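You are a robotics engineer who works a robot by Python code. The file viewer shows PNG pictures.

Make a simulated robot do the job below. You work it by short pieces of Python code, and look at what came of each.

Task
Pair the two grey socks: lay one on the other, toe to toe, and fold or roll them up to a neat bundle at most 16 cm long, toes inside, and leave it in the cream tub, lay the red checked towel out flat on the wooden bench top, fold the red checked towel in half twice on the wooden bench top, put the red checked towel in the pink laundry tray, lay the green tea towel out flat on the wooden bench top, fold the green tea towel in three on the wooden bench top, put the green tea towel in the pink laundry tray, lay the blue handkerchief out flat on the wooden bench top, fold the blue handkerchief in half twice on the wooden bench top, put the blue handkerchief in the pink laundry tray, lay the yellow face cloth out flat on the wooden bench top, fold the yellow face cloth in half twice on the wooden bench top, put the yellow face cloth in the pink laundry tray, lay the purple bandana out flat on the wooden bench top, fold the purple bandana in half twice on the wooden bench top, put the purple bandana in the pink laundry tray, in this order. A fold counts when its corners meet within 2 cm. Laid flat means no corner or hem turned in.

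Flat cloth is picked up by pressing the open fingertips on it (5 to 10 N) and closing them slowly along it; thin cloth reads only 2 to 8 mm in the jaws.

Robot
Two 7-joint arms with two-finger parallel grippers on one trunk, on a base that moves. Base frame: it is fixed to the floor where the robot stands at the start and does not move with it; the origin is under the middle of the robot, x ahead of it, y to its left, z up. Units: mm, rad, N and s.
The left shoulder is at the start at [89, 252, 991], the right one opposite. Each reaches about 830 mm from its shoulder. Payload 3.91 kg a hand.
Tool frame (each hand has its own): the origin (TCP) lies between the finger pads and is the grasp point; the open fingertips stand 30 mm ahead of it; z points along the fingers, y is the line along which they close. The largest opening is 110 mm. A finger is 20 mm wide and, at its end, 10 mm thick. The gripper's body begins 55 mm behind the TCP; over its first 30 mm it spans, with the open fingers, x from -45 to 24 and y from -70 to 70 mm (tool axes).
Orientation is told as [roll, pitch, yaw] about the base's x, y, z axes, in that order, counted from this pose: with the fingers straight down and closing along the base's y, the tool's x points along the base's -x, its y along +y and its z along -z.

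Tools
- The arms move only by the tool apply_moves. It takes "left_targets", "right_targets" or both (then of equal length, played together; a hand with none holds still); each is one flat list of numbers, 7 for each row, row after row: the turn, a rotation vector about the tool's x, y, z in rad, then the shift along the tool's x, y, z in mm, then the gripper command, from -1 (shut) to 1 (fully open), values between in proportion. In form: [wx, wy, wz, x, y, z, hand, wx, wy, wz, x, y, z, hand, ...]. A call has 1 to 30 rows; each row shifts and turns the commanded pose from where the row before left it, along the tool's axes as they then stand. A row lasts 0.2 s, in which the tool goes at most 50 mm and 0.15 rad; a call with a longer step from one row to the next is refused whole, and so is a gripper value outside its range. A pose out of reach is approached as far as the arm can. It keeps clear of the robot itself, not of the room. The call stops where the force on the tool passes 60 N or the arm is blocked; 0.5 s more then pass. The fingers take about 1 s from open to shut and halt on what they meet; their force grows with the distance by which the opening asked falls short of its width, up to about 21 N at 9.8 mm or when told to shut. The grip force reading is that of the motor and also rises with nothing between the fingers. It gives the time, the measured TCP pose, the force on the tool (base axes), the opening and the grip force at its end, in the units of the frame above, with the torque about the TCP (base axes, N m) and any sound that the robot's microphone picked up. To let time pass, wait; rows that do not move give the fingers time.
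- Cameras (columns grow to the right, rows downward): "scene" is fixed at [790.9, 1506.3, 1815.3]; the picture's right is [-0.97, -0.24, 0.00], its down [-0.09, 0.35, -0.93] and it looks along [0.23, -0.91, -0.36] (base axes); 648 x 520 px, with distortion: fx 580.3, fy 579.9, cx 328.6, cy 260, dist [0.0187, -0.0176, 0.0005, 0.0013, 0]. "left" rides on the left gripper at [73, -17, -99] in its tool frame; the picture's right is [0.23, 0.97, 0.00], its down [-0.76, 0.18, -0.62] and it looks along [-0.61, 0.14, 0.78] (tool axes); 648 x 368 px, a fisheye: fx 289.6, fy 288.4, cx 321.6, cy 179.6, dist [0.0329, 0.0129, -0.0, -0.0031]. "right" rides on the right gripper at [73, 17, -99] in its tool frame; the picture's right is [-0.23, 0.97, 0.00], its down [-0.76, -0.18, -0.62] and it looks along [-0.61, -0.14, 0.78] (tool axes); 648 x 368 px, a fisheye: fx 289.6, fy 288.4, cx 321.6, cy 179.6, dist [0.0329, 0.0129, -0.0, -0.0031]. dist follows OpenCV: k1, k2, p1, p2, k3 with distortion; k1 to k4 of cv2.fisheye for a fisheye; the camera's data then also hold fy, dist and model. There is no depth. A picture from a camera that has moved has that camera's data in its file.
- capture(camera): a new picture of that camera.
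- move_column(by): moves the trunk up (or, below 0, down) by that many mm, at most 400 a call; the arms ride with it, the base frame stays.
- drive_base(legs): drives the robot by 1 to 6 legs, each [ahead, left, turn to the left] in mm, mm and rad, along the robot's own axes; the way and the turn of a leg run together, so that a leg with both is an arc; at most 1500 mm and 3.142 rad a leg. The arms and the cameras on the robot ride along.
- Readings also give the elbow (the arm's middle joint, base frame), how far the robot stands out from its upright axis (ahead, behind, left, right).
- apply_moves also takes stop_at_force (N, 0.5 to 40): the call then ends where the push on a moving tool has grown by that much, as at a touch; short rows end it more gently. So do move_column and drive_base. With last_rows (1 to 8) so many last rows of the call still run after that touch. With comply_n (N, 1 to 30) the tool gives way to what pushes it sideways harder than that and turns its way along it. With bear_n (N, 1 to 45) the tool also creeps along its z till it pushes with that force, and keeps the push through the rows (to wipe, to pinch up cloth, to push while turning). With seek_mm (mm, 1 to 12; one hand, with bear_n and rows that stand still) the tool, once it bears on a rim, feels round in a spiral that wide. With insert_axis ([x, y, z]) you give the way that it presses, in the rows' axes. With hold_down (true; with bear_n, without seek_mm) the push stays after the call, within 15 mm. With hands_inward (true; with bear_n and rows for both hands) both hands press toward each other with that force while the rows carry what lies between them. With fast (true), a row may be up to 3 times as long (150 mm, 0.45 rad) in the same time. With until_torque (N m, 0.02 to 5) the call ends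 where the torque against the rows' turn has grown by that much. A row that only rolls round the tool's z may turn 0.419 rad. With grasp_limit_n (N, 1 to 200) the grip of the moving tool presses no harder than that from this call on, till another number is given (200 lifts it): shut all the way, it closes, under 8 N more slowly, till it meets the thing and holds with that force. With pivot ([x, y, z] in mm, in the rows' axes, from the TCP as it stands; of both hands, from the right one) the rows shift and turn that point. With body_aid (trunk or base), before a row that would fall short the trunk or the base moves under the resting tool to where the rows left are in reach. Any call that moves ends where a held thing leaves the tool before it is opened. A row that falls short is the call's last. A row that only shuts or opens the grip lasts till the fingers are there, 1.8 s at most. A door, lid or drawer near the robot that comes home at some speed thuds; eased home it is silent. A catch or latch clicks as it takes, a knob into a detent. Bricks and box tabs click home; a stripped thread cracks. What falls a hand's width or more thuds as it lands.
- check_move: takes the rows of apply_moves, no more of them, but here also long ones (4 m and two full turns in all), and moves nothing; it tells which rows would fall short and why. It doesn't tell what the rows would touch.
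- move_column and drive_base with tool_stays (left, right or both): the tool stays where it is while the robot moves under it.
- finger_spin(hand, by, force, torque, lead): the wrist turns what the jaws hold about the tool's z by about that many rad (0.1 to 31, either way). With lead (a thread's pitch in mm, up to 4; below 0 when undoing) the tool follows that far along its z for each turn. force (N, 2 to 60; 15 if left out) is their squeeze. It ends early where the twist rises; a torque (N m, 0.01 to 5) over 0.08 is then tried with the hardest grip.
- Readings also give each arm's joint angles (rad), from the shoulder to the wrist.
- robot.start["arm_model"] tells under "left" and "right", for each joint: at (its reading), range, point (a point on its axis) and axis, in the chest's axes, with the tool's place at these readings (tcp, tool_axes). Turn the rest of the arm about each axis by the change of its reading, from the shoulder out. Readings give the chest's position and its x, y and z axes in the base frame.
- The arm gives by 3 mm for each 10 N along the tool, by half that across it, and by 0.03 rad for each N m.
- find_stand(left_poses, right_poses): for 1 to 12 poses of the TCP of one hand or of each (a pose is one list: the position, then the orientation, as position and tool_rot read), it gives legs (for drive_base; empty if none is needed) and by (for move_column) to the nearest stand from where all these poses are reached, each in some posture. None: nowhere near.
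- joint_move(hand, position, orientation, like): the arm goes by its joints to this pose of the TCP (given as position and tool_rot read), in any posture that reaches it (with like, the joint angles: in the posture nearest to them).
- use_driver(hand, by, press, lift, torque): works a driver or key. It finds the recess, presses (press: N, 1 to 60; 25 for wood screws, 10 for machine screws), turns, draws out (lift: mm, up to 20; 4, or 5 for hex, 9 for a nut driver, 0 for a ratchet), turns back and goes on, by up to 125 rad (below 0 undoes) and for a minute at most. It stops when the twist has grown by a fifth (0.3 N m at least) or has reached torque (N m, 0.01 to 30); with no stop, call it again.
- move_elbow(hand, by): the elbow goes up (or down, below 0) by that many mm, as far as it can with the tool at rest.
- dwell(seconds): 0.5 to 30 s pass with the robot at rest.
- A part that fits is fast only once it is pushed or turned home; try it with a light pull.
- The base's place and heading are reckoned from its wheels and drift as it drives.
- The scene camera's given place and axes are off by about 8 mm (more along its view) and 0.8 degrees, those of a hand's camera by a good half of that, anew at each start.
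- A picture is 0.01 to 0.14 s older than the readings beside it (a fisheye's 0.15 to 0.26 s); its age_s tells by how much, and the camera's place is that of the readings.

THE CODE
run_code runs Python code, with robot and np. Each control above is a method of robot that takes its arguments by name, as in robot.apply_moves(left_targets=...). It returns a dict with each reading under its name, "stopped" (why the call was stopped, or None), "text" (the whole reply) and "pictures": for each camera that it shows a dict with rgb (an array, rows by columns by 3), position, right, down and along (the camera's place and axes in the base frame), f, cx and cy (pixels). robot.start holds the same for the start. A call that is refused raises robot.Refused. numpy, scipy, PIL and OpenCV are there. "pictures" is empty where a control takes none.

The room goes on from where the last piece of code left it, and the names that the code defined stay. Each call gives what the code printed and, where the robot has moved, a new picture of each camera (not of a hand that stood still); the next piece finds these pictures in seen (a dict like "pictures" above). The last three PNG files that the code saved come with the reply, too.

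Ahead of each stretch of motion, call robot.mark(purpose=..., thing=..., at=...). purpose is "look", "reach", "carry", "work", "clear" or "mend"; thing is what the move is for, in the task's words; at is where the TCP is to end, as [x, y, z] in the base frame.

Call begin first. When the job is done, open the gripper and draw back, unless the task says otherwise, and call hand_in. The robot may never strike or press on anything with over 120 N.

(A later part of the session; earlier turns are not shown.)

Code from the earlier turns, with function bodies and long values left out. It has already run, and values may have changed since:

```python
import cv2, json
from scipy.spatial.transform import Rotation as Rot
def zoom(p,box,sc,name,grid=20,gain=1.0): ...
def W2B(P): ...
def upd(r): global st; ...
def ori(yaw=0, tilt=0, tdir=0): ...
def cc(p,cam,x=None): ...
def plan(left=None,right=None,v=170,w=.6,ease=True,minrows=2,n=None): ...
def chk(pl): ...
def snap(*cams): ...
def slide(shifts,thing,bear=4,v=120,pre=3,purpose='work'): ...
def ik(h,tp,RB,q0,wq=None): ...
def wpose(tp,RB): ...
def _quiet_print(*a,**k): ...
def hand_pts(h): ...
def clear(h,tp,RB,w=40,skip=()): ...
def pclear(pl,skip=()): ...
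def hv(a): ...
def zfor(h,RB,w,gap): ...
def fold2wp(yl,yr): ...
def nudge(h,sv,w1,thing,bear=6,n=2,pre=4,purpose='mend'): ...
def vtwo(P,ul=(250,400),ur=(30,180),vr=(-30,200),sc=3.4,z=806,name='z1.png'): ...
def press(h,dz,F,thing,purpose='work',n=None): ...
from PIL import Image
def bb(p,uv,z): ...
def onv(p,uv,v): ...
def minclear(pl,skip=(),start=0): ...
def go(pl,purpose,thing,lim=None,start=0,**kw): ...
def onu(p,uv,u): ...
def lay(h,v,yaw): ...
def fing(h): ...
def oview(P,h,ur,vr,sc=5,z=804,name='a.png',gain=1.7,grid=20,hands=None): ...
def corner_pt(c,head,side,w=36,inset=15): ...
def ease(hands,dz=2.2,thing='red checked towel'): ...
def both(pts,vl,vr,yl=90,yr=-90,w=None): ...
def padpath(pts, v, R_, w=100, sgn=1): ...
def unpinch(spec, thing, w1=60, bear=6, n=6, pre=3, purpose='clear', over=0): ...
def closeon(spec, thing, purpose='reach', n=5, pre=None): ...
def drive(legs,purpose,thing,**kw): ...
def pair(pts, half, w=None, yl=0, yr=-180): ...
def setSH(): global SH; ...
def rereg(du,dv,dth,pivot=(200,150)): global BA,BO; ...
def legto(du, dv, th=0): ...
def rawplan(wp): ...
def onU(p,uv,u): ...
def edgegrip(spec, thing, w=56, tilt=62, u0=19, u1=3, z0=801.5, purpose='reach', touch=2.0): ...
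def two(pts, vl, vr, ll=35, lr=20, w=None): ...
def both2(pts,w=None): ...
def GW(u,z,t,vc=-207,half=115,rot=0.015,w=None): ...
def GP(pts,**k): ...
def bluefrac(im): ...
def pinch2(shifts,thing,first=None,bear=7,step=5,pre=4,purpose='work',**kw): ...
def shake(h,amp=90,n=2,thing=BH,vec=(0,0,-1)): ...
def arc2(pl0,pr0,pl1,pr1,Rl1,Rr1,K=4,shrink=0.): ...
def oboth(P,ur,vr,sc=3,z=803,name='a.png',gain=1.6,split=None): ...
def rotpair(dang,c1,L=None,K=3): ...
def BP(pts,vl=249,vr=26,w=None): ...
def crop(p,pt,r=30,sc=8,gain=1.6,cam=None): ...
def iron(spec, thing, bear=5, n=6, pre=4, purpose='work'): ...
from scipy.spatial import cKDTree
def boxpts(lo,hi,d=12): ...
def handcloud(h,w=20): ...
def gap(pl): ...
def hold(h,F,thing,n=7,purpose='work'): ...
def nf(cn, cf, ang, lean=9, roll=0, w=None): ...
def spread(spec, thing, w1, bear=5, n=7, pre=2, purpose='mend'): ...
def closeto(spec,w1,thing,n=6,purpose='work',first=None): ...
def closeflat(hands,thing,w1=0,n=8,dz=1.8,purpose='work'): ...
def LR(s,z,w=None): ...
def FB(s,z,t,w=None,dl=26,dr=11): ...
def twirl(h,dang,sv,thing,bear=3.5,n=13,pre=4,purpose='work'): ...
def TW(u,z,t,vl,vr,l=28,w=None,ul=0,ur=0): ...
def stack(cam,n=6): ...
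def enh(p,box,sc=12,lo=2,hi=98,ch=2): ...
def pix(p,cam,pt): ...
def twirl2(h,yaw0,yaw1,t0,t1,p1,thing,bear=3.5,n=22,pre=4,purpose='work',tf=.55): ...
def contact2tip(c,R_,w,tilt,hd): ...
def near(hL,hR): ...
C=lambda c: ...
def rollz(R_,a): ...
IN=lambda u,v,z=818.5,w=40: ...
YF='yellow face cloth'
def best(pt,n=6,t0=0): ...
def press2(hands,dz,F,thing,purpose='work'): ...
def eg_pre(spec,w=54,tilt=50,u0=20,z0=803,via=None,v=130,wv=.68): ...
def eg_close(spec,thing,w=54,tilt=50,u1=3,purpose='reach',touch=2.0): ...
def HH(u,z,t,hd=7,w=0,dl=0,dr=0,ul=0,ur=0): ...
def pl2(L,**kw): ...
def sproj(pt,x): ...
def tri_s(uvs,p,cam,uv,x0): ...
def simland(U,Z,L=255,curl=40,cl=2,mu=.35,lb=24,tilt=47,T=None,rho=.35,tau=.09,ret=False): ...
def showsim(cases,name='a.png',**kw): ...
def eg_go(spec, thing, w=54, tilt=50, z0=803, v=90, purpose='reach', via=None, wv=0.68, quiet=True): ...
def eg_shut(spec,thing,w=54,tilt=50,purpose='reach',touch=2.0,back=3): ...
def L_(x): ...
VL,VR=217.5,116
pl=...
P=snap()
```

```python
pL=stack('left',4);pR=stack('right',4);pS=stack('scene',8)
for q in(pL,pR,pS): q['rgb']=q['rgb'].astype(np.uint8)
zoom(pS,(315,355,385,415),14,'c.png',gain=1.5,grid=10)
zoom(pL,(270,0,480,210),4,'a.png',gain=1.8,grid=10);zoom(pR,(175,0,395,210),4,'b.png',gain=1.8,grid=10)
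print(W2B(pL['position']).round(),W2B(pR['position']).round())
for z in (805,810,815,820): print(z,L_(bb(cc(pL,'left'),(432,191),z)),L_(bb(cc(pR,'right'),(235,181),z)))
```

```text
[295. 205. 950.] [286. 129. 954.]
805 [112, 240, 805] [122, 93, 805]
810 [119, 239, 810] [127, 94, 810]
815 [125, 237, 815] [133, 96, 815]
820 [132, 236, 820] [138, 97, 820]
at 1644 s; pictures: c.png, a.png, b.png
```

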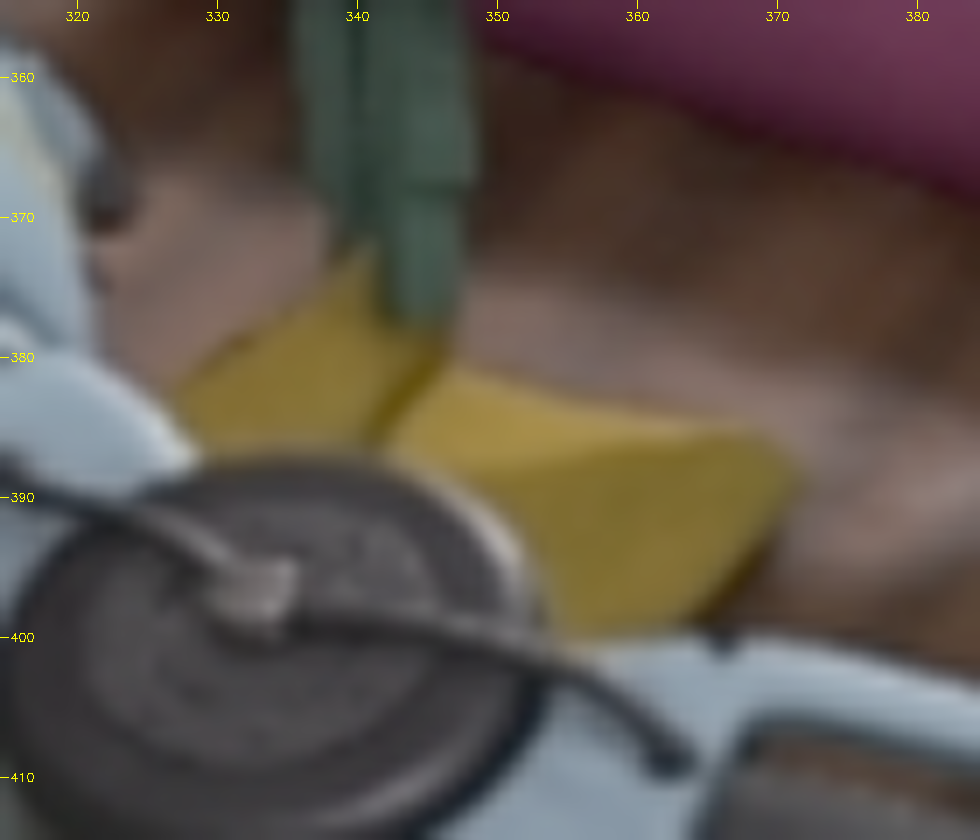

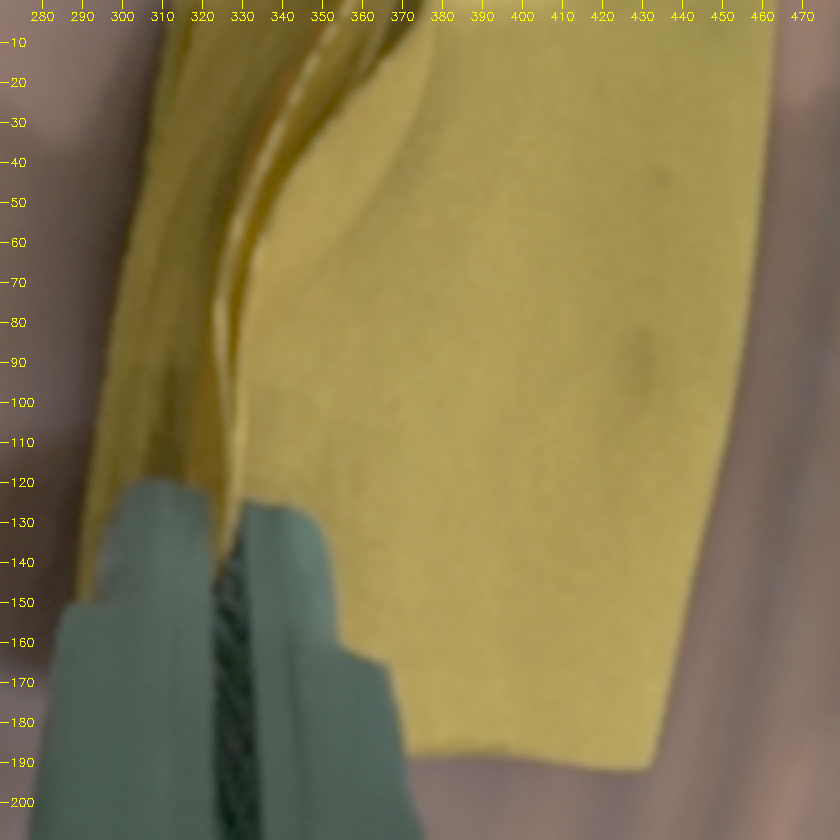

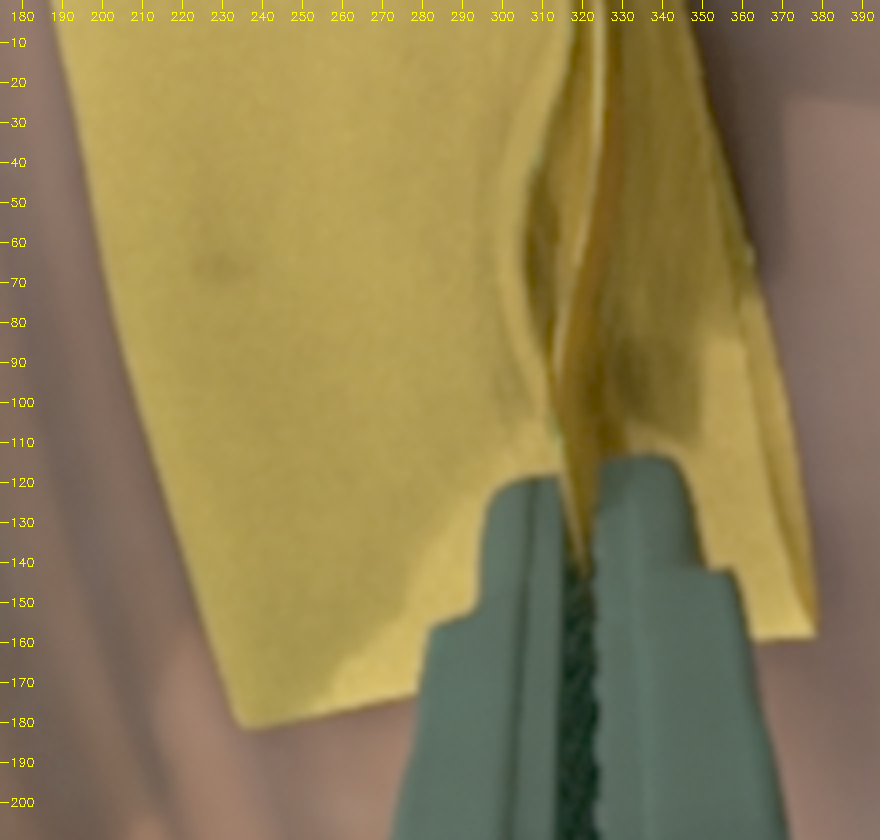

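```python
VL,VR=218,116
pl=pl2([TW(216,829,-20,VL,VR,l=25,w=0,ur=-3),TW(188,850,-15,VL,VR,l=25,w=0,ur=-2),TW(146,868,-8,VL,VR,l=25,w=0,ur=-2),TW(184,848,-16,VL,VR,l=25,w=0,ur=-2),TW(210,826,-22,VL,VR,l=25,w=0,ur=-2)],v=120,w=.65)
print(gap(pl));go(pl,'mend',YF)
P=snap()
oboth(P,(60,300),(40,300),sc=3.4,z=805)
Image.fromarray(np.hstack([cv2.resize(P[h]['rgb'][0:240,170:470],None,fx=2.6,fy=2.6) for h in('left','right')])).save('b.png')
pS=stack('scene',6);pS['rgb']=pS['rgb'].astype(np.uint8);zoom(pS,(315,355,385,415),14,'c.png',gain=1.5,grid=10)
```

```text
[23, 23, 23, 23, 23, 23, 23, 23, 23]
{'l.reach': 594, 'l.bench': 53, 'l.ftip': 15.9, 'l.tub': 41, 'r.reach': 595, 'r.bench': 53, 'r.ftip': 17.3}
rows 9
t 1646.7 stopped: None
left: tcp[220.3 232.2 849.3] tip[210.1 219.5 824.1] z[-0.34 -0.42 -0.84] y[-0.93  0.    0.37] w=2.6 gf=9.9 F=[-0.6, -0.1, 0.6] q=[ 2.12  0.29 -1.34  0.96 -1.18  1.69 -0.77] el=[ 22. 472. 978.]
right: tcp[218.4 104.1 848.3] tip[208.3 116.6 823. ] z[-0.34  0.42 -0.84] y[ 0.93  0.01 -0.37] w=2.4 gf=19.5 F=[1.2, 0.3, 1.6] q=[ 2.13  0.24 -1.37  0.96 -1.17  1.65 -0.74] el=[  26. -151.  978.]
at 1647 s; pictures: scene, right, left, a.png, b.png, c.png
```

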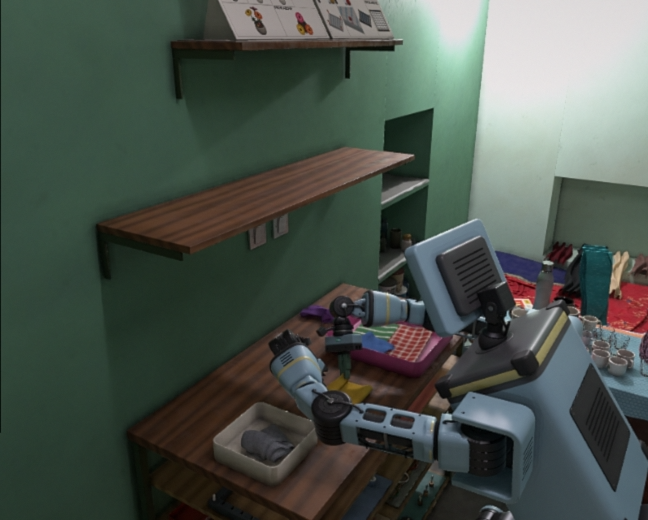

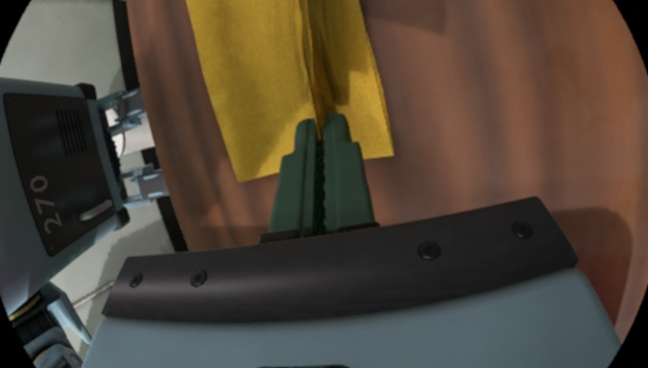

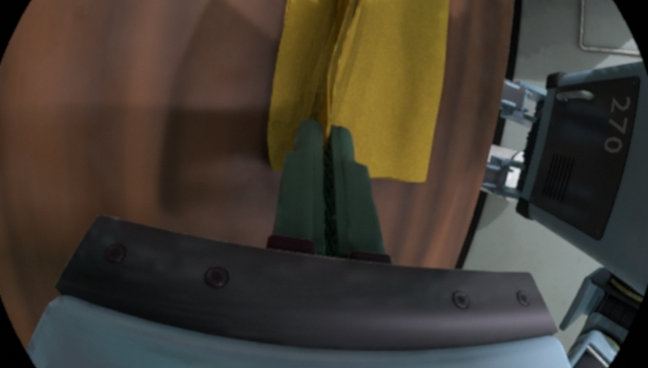

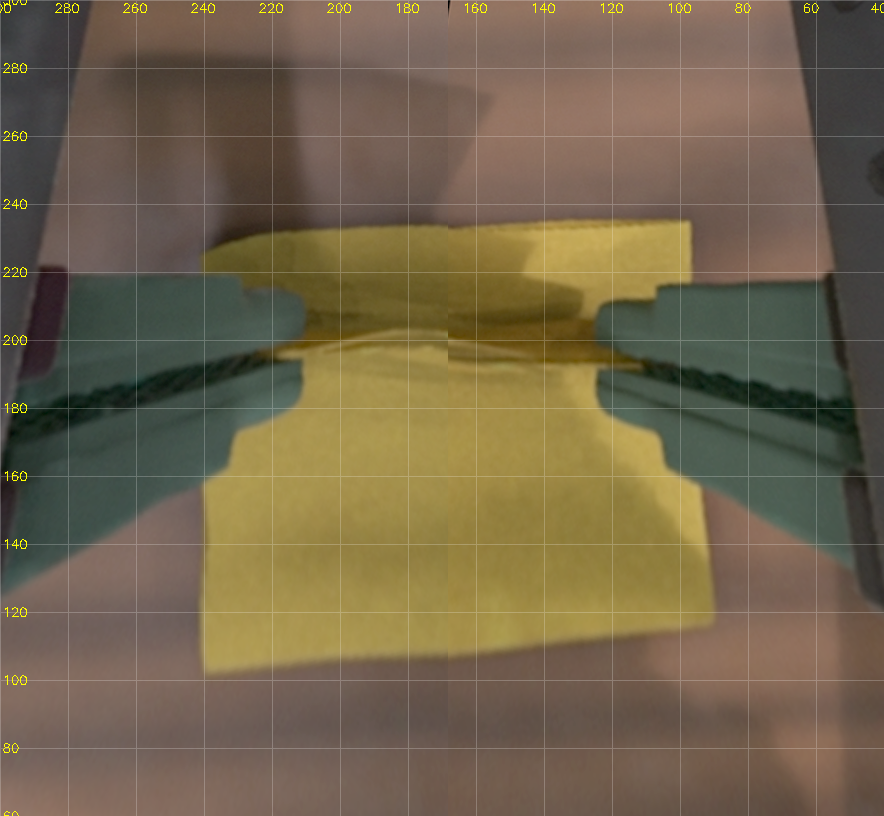

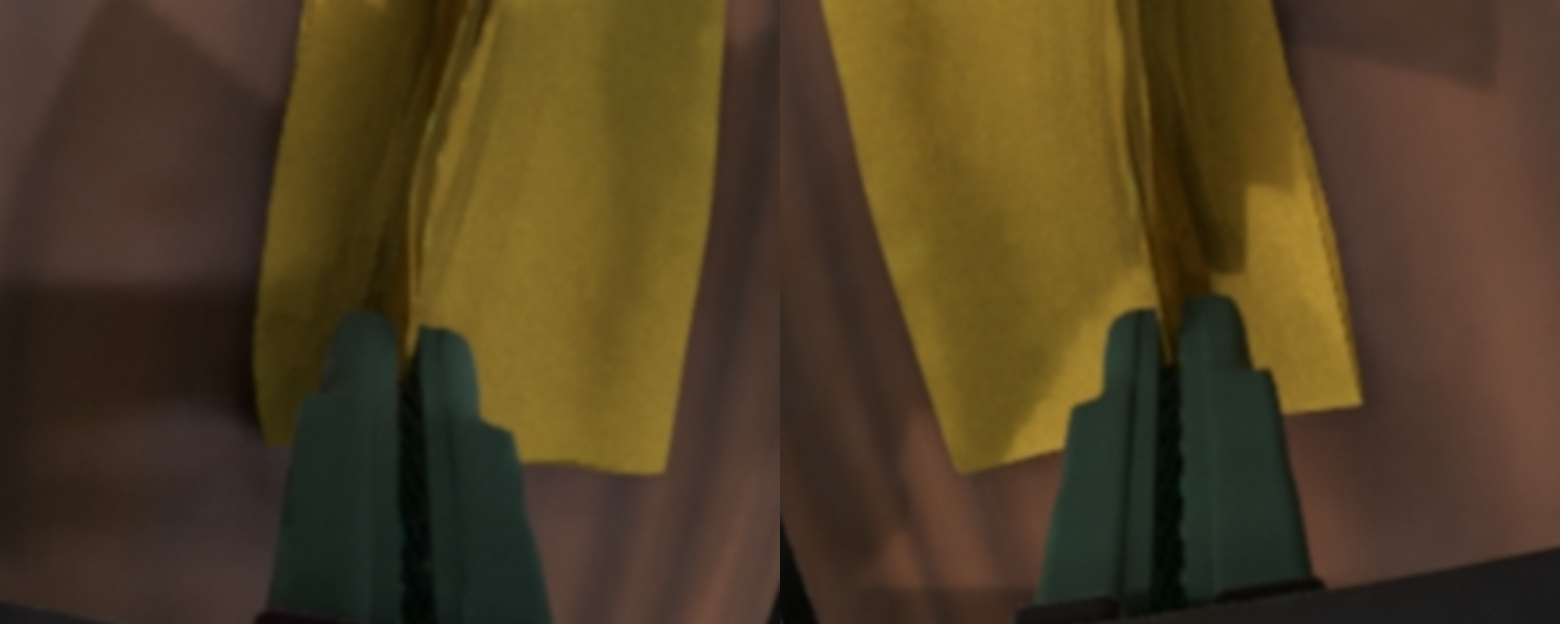

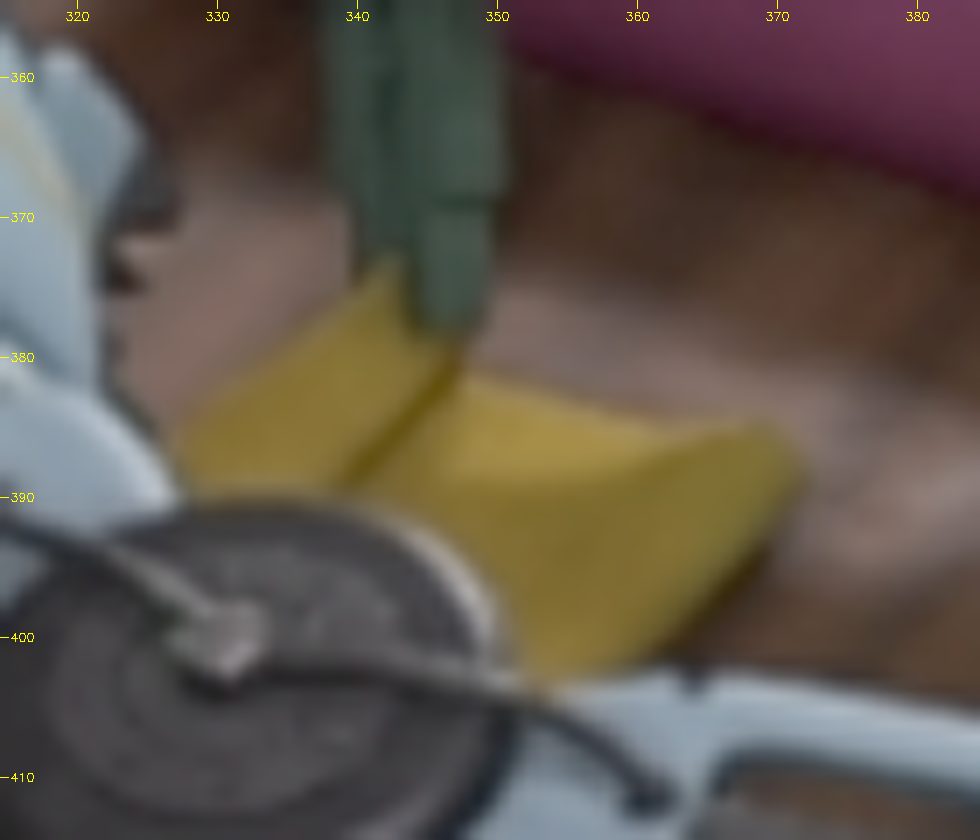

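```python
VL,VR=219,116
pl=pl2([TW(212,823,-22,VL,VR,l=25,w=14,ur=-2),TW(220,822,-21,VL+1,VR-1,l=25,w=28,ur=-1),TW(240,834,-17,VL+3,VR-3,l=25,w=34,ur=-1),TW(240,884,-6,VL+10,VR-16,l=22,w=42,ur=0)],v=90)
print(gap(pl));go(pl,'clear',YF)
upd(robot.dwell(seconds=.8))
P=snap()
oboth(P,(60,300),(40,300),sc=3.4,z=806)
Image.fromarray(np.hstack([cv2.resize(P[h]['rgb'][0:200,190:470],None,fx=2.8,fy=2.8) for h in('left','right')])).save('b.png')
pS=stack('scene',6);pS['rgb']=pS['rgb'].astype(np.uint8);zoom(pS,(305,355,385,425),12,'c.png',gain=1.5,grid=10)
```

```text
[23, 25, 28, 30, 31, 34, 35]
{'l.bench': 50, 'l.tub': 38, 'l.reach': 602, 'l.ftip': 9.2, 'r.reach': 607, 'r.bench': 50, 'r.ftip': 9.2}
rows 7
t 1649.0 stopped: None
left: tcp[243.6 240.8 913.1] tip[240.4 229.6 885.5] z[-0.11 -0.37 -0.92] y[-0.99 -0.    0.11] w=41.8 gf=0.1 F=[-0.4, 0.5, 0.2] q=[ 2.24  0.34 -1.34  1.08 -1.3   1.62 -0.77] el=[  21.  488. 1018.]
right: tcp[240.8  90.3 913.3] tip[238.  101.6 885.7] z[-0.09  0.38 -0.92] y[ 0.99 -0.01 -0.1 ] w=42.1 gf=0.0 F=[0.2, 0.3, 0.0] q=[ 2.26  0.3  -1.36  1.07 -1.29  1.58 -0.73] el=[  28. -170. 1023.]
at 1650 s; pictures: scene, right, left, a.png, b.png, c.png
```

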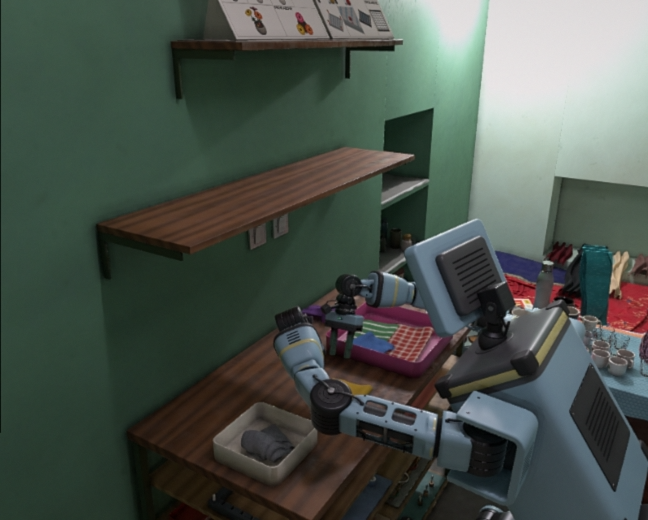

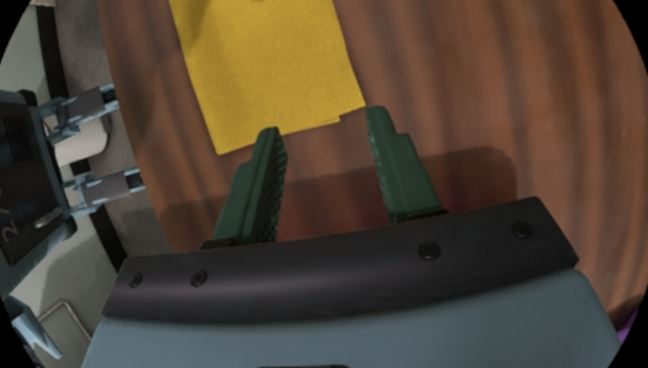

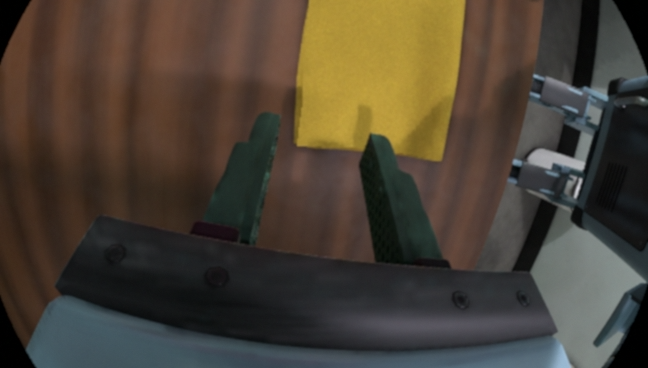

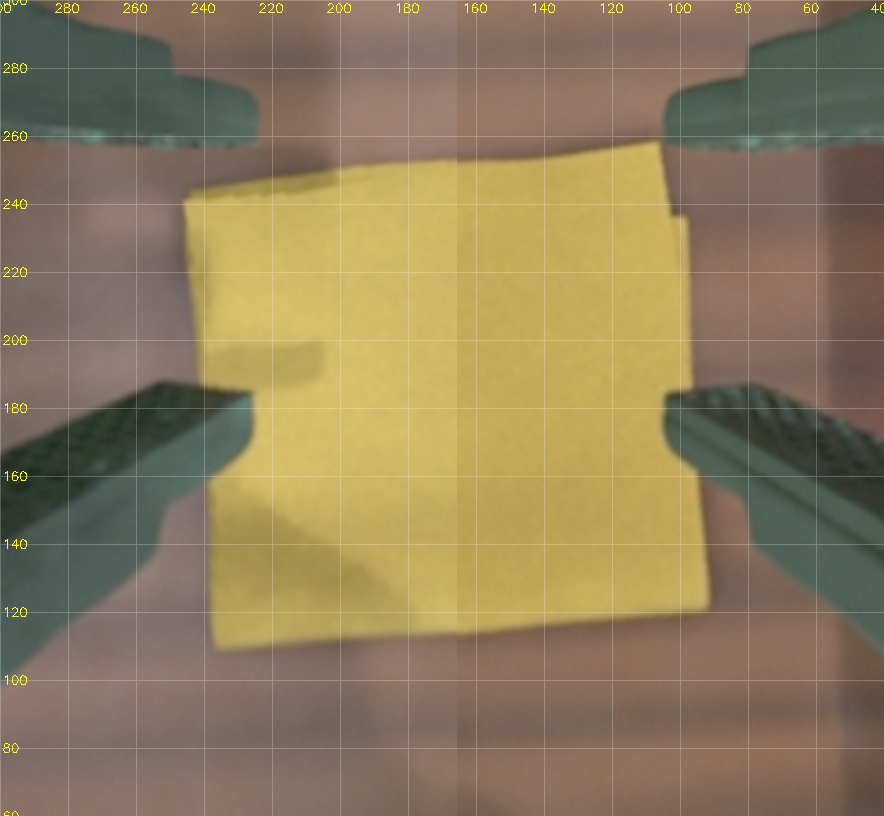

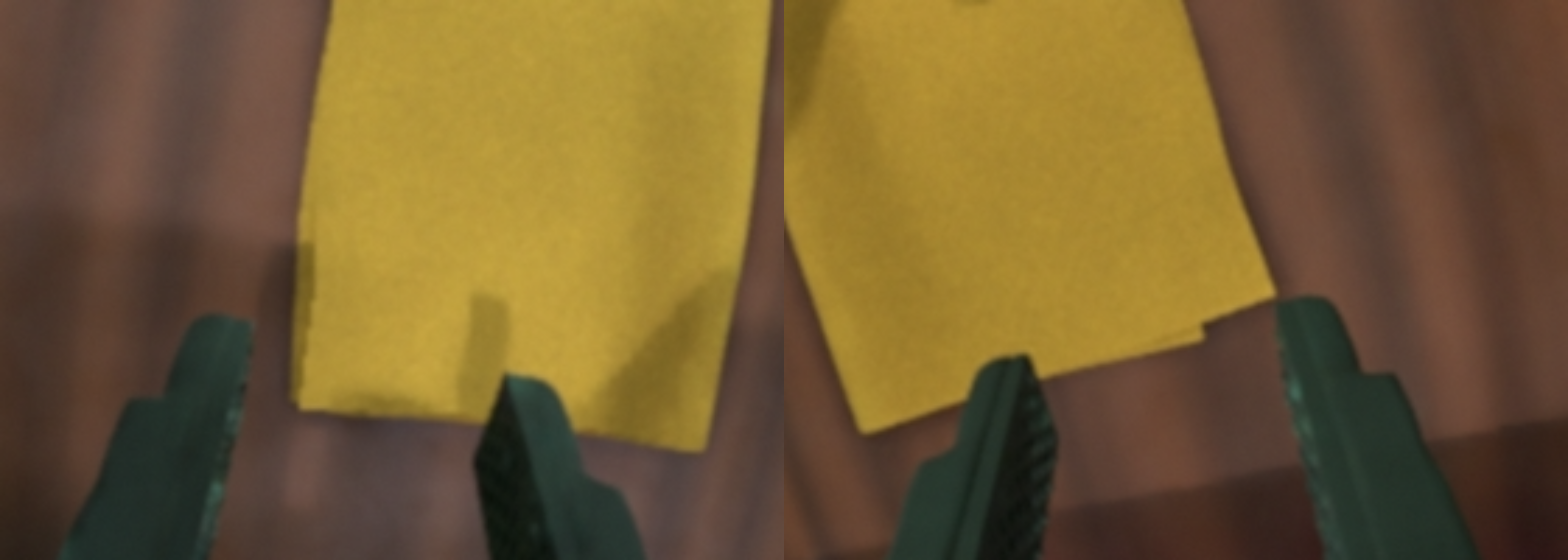

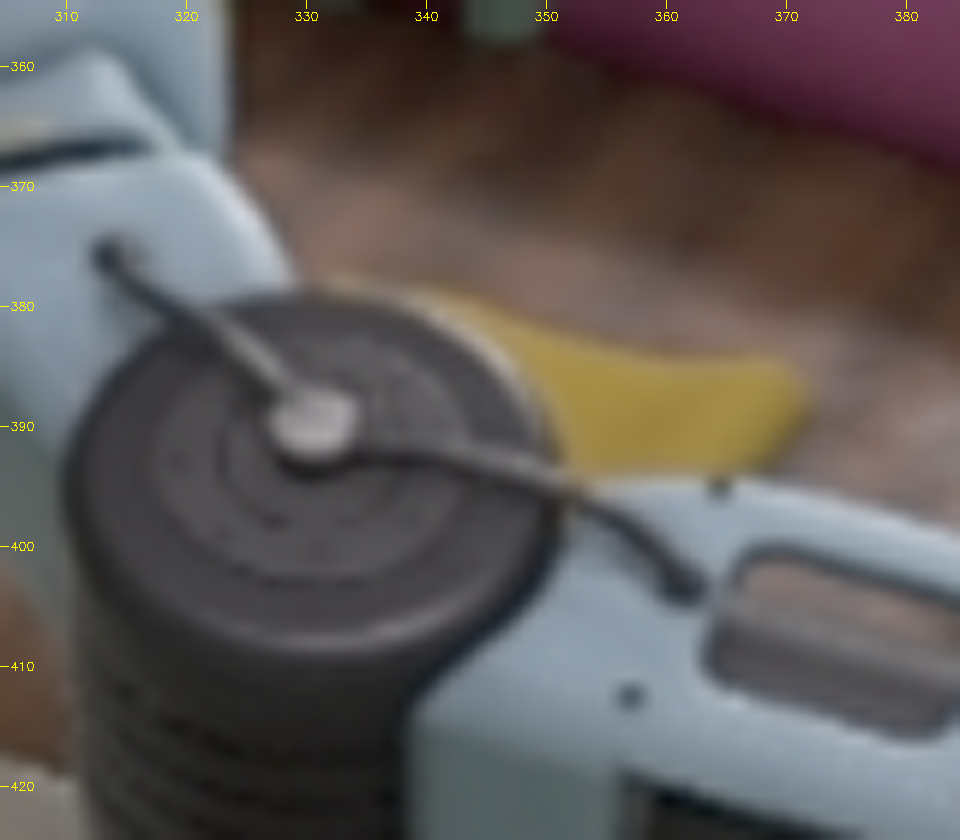

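```python
pL=stack('left',5);pR=stack('right',5)
for q in(pL,pR): q['rgb']=q['rgb'].astype(np.uint8)
Image.fromarray(np.hstack([cv2.resize(cv2.convertScaleAbs(pL['rgb'][110:170,275:345],alpha=1.6),None,fx=11,fy=11,interpolation=cv2.INTER_CUBIC),cv2.resize(cv2.convertScaleAbs(pR['rgb'][85:145,305:375],alpha=1.4),None,fx=11,fy=11,interpolation=cv2.INTER_CUBIC)])).save('a.png')
RL=ori(55,28,-48);RR=ori(-88,6,50)
pl=plan(left=[((170,205,875),ori(75,24,-65),20),((104,150,835),RL,0),((104,146,809),RL,0)],right=[((262,112,862),ori(-89,12,70),20),((274,126,830),RR,0),((274,128,806),RR,0)],v=130,w=.68)
print(gap(pl),minclear(pl),chk(pl))
p2=rawplan(dict(left=[((104,146,806),RL,0)],right=[((244,122,801),RR,0)]));print(gap(p2))
def fingat(h,t,R_,w):
    return [np.array([np.array(t)+R_@np.array([sx*10,s*(w/2+d),0]) for sx,d in((1,0),(-1,0),(-1,10),(1,10))]).round(1) for s in(1,-1)]
print(fingat('left',(104,146,806),RL,0))
```

```text
[30, 16, 6, 22, 32, 49, 57, 58, 55, 55] {('left', 'reach'): 564, ('left', 'bench'): 46, ('left', 'ftip'): 2.4, ('right', 'reach'): 596, ('right', 'ftip'): 3.5} every row is in reach
[33]
[array([[ 98.1, 138. , 807.1],
       [109.9, 154. , 804.9],
       [102.5, 158.9, 800.4],
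       [ 90.7, 142.9, 802.5]]), array([[ 98.1, 138. , 807.1],
       [109.9, 154. , 804.9],
       [117.3, 149.1, 809.5],
       [105.5, 133.1, 811.6]])]
at 1650 s; pictures: scene, a.png
```

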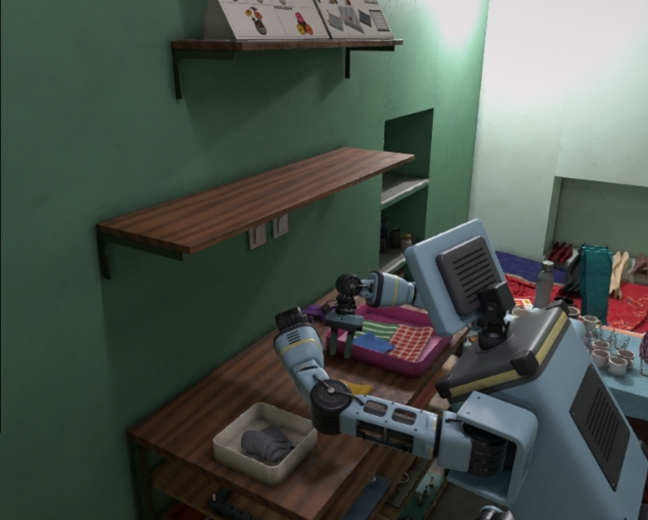

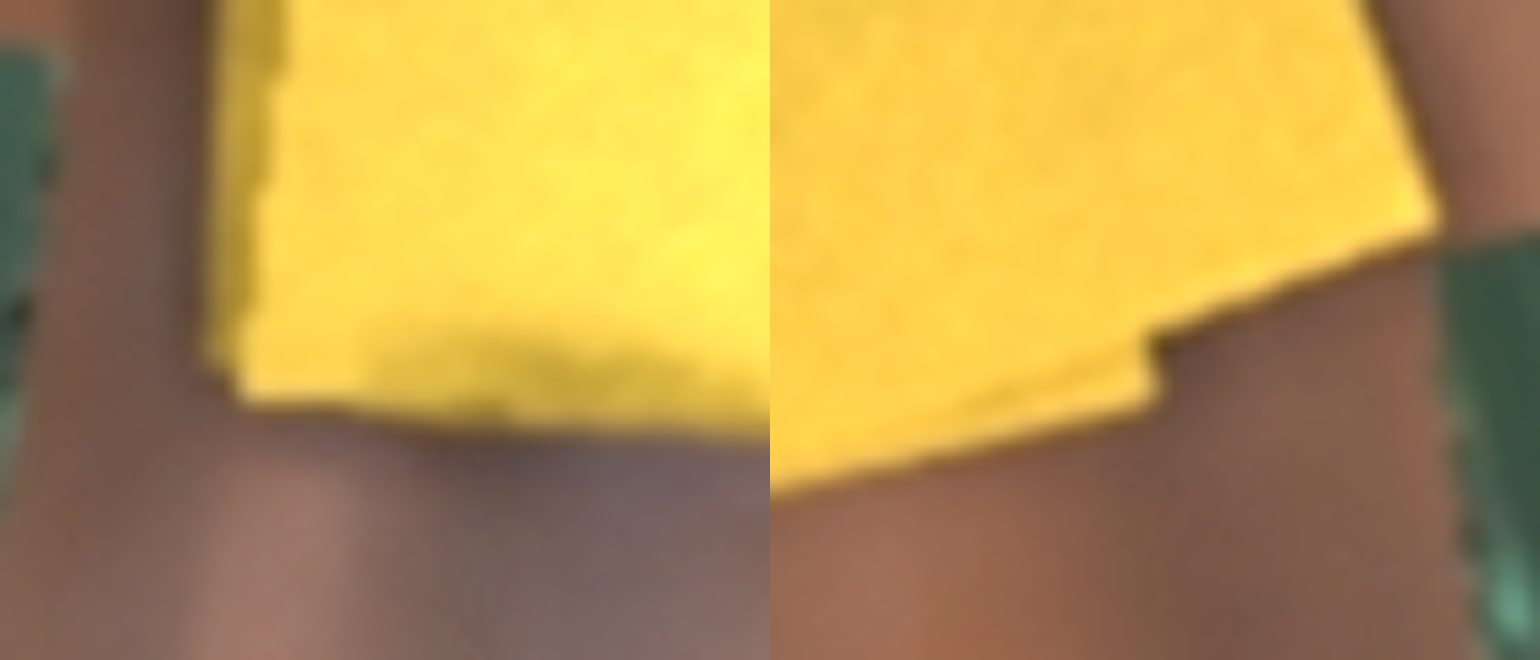

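```python
def Rlt(h,l,t,yaw=None):
    yaw=(90 if h=='left' else -90) if yaw is None else yaw
    return Rot.from_rotvec([0,-np.radians(t),0]).as_matrix()@ori(yaw,l,-90 if h=='left' else 90)
def gp(tl,RL,wl,tr,RR,wr):
    a=np.array(tl)-30*RL[:,2]+handcloud('left',wl)@RL.T;b=np.array(tr)-30*RR[:,2]+handcloud('right',wr)@RR.T
    # ignore the fingertips themselves
    a=a[np.linalg.norm(a-tl,axis=1)>45];b=b[np.linalg.norm(b-tr,axis=1)>45]
    return round(cKDTree(a).query(b)[0].min())
for lr,tr_ in((15,0),(25,0),(25,-8),(32,-5)):
    RR=Rlt('right',lr,tr_);o=[]
    for ll,tl in((20,10),(25,8),(30,10)): o.append(gp((104,140,806),Rlt('left',ll,tl),0,(246,122,804),RR,0))
    o.append('|')
    for ll,tl in((40,20),(45,15),(50,15),(45,30),(35,35)): o.append((gp((220,135,812),Rlt('left',ll,tl),0,(246,122,804),RR,0),clear('left',np.array((220,135,812.)),Rlt('left',ll,tl),0).get('bench')))
    print(lr,tr_,clear('right',np.array((274,126,805.)),RR,0),o)
```

```text
15 0 {'ftip': 1.4, 'reach': 595} [32, 36, 44, '|', (3, 21), (2, 20), (2, 12), (5, 0), (5, 7)]
25 0 {'ftip': -0.2, 'reach': 585} [44, 42, 53, '|', (2, 21), (3, 20), (6, 12), (11, 0), (14, 7)]
25 -8 {'bench': 52, 'ftip': -1.6, 'reach': 612} [50, 53, 62, '|', (1, 21), (4, 20), (7, 12), (26, 0), (25, 7)]
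32 -5 {'bench': 46, 'trayL': 58, 'ftip': -2.2, 'reach': 596} [54, 55, 67, '|', (4, 21), (9, 20), (20, 12), (28, 0), (31, 7)]
at 1650 s; pictures: none, as the robot has not moved
```

```python
res=[]
for lr,tr_,yr in((25,-5,-90),(30,-5,-90),(25,-5,-45),(30,-5,-45),(25,-5,0),(30,-5,-20)):
    RR=Rlt('right',lr,tr_,yr);best=[]
    for yl in(0,30,60,90):
        for ll in(25,32,40,46):
            for tl in(0,10,20,30):
                RL=Rlt('left',ll,tl,yl);c=clear('left',np.array((220,140,812.)),RL,0)
                best.append((min(gp((220,140,812),RL,0,(246,120,804),RR,0),c.get('bench',60),c.get('tub',60)),yl,ll,tl))
    print(lr,tr_,yr,clear('right',np.array((274,126,805.)),RR,0),sorted(best)[::-1][:5])
```

```text
25 -5 -90 {'bench': 56, 'ftip': -1.1, 'reach': 602} [(25, 0, 32, 30), (17, 60, 32, 30), (16, 0, 40, 30), (15, 90, 32, 30), (14, 30, 40, 20)]
30 -5 -90 {'bench': 49, 'ftip': -1.9, 'reach': 598} [(26, 0, 32, 30), (23, 30, 40, 20), (22, 0, 25, 30), (20, 60, 32, 30), (20, 0, 46, 0)]
25 -5 -45 {'bench': 48, 'trayL': 43, 'ftip': -2.0, 'reach': 602} [(12, 30, 46, 20), (12, 30, 40, 30), (11, 30, 46, 10), (10, 30, 40, 20), (10, 0, 46, 0)]
30 -5 -45 {'bench': 38, 'trayL': 35, 'ftip': -3.0, 'reach': 598} [(21, 30, 40, 20), (19, 0, 46, 0), (16, 0, 40, 30), (15, 0, 46, 10), (14, 60, 40, 20)]
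25 -5 0 {'bench': 47, 'trayL': 53, 'ftip': -1.1, 'reach': 602} [(25, 90, 46, 10), (25, 90, 46, 0), (16, 90, 40, 0), (16, 60, 46, 0), (14, 90, 40, 10)]
30 -5 -20 {'bench': 35, 'trayL': 34, 'ftip': -2.9, 'reach': 598} [(16, 30, 40, 20), (15, 0, 46, 10), (15, 0, 40, 10), (14, 0, 46, 0), (13, 0, 40, 30)]
at 1650 s; pictures: none, as the robot has not moved
```

```python
RL=Rlt('left',24,8,10);RR=Rlt('right',27,-5)
pl=plan(left=[((170,215,880),Rlt('left',24,2,55),20),((103,160,836),Rlt('left',24,8,18),0),((101,150,809),RL,0)],right=[((258,104,862),Rlt('right',25,-5),20),((273,122,830),RR,0),((273,128,809),RR,0)],v=130,w=.7)
g_=gap(pl);print(g_);assert min(g_)>15
go(pl,'mend',YF)
P=snap()
oview(P,'right',(80,300),(60,260),sc=4,z=804,name='a.png',hands=['left','right'])
Image.fromarray(np.hstack([cv2.resize(P[h]['rgb'][0:240,170:470],None,fx=2.6,fy=2.6) for h in('left','right')])).save('b.png')
```

```text
[34, 30, 25, 27, 52, 64, 75, 79, 82, 78, 74, 72, 72]
{'l.reach': 569, 'l.bench': 54, 'l.ftip': 3.1, 'r.reach': 600, 'r.bench': 57, 'r.ftip': 2.6}
rows 13
t 1653.0 stopped: None
left: tcp[ 97.  162.4 835.1] tip[101.  150.2 807.9] z[ 0.13 -0.4  -0.91] y[-0.11  0.9  -0.42] w=0.2 gf=16.2 F=[-0.5, 1.2, 0.1] q=[ 2.1   0.5  -1.42  1.95 -1.7   1.27 -1.56] el=[  2. 540. 969.]
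right: tcp[276.6 113.8 833.2] tip[274.1 127.2 806.5] z[-0.08  0.45 -0.89] y[ 1.    0.   -0.09] w=0.0 gf=16.5 F=[-0.2, -0.1, -0.6] q=[ 2.13  0.2  -1.37  0.87 -1.32  1.45 -0.9 ] el=[  31. -137.  976.]
at 1653 s; pictures: scene, right, left, a.png, b.png
```

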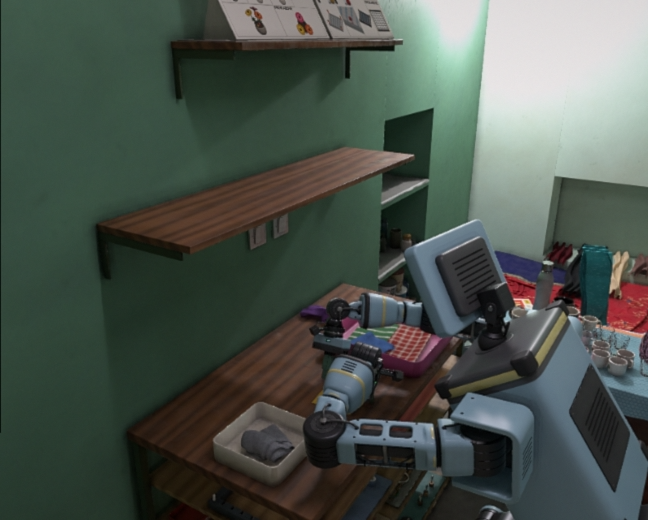

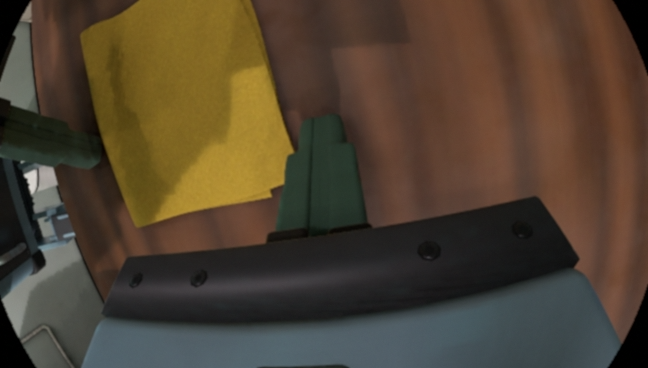

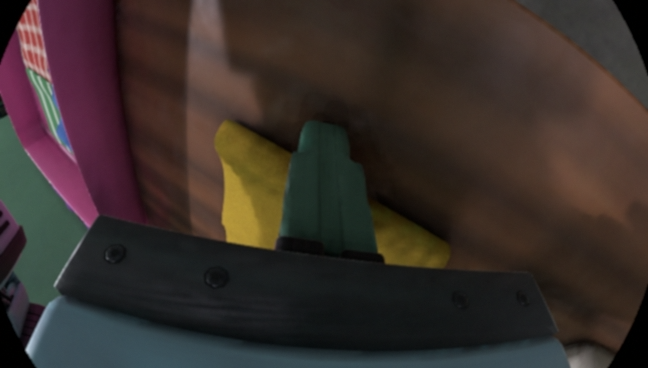

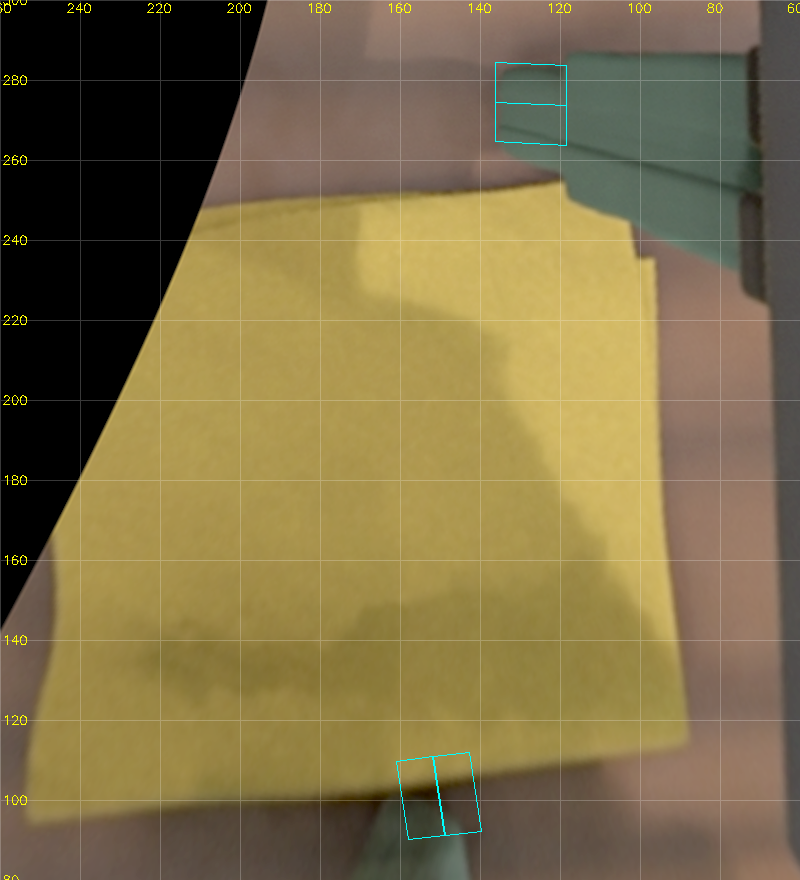

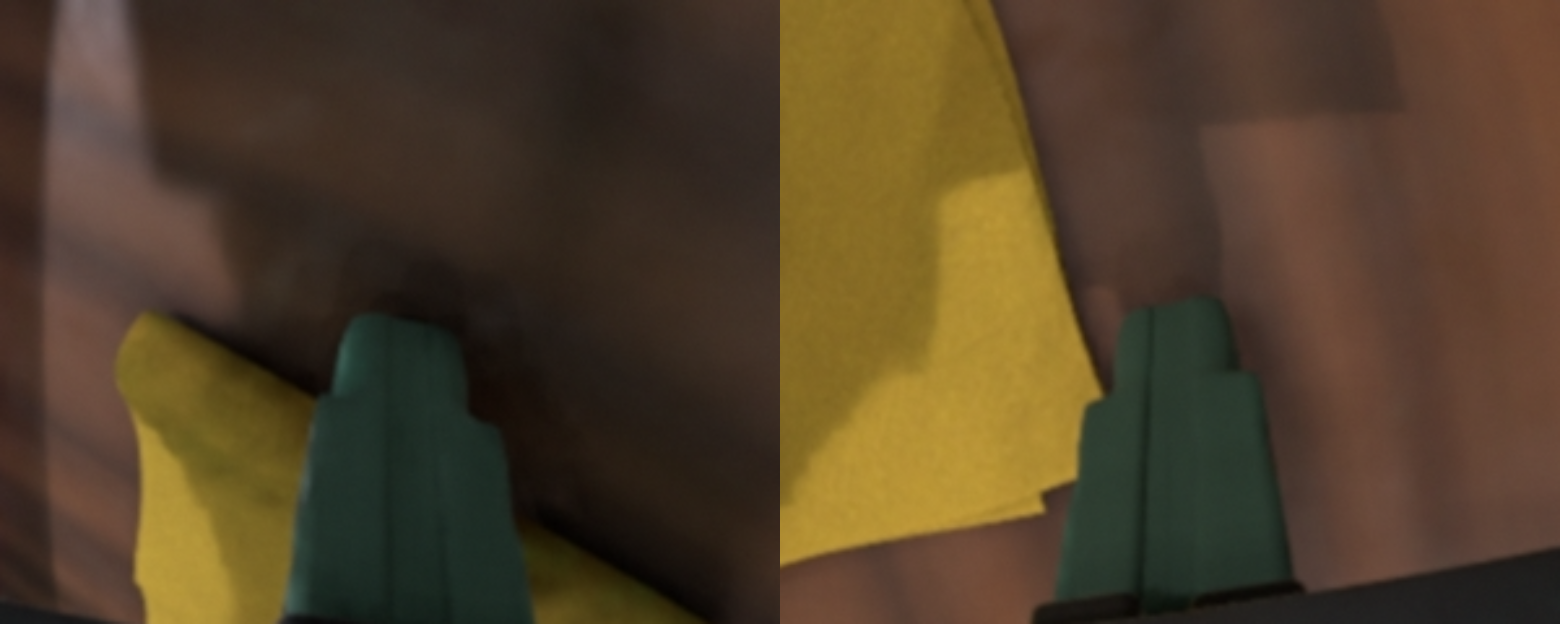

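```python
slide({'right':(-27,-3,0)},YF,bear=1.5,v=40,pre=2,purpose='mend')
P=snap()
oview(P,'right',(80,300),(60,260),sc=4,z=804,name='a.png',hands=['left','right'])
Image.fromarray(np.hstack([cv2.resize(P[h]['rgb'][0:260,x0:x0+320],None,fx=2.5,fy=2.5) for h,x0 in(('left',170),('right',60))])).save('b.png')
```

```text
t 1654.7 stopped: None
left: tcp[ 97.  162.3 835.5] tip[101.  150.1 808.3] z[ 0.13 -0.4  -0.91] y[-0.11  0.9  -0.42] w=0.2 gf=16.4 F=[-0.4, -0.6, -0.7] q=[ 2.1   0.5  -1.42  1.95 -1.7   1.27 -1.56] el=[  2. 540. 969.]
right: tcp[250.1 110.9 831.1] tip[247.8 124.4 804.4] z[-0.08  0.45 -0.89] y[ 1.   -0.   -0.09] w=0.0 gf=16.2 F=[1.5, -0.7, 1.2] q=[ 2.11  0.29 -1.37  1.09 -1.34  1.41 -0.78] el=[  23. -168.  971.]
at 1655 s; pictures: scene, right, a.png, b.png
```

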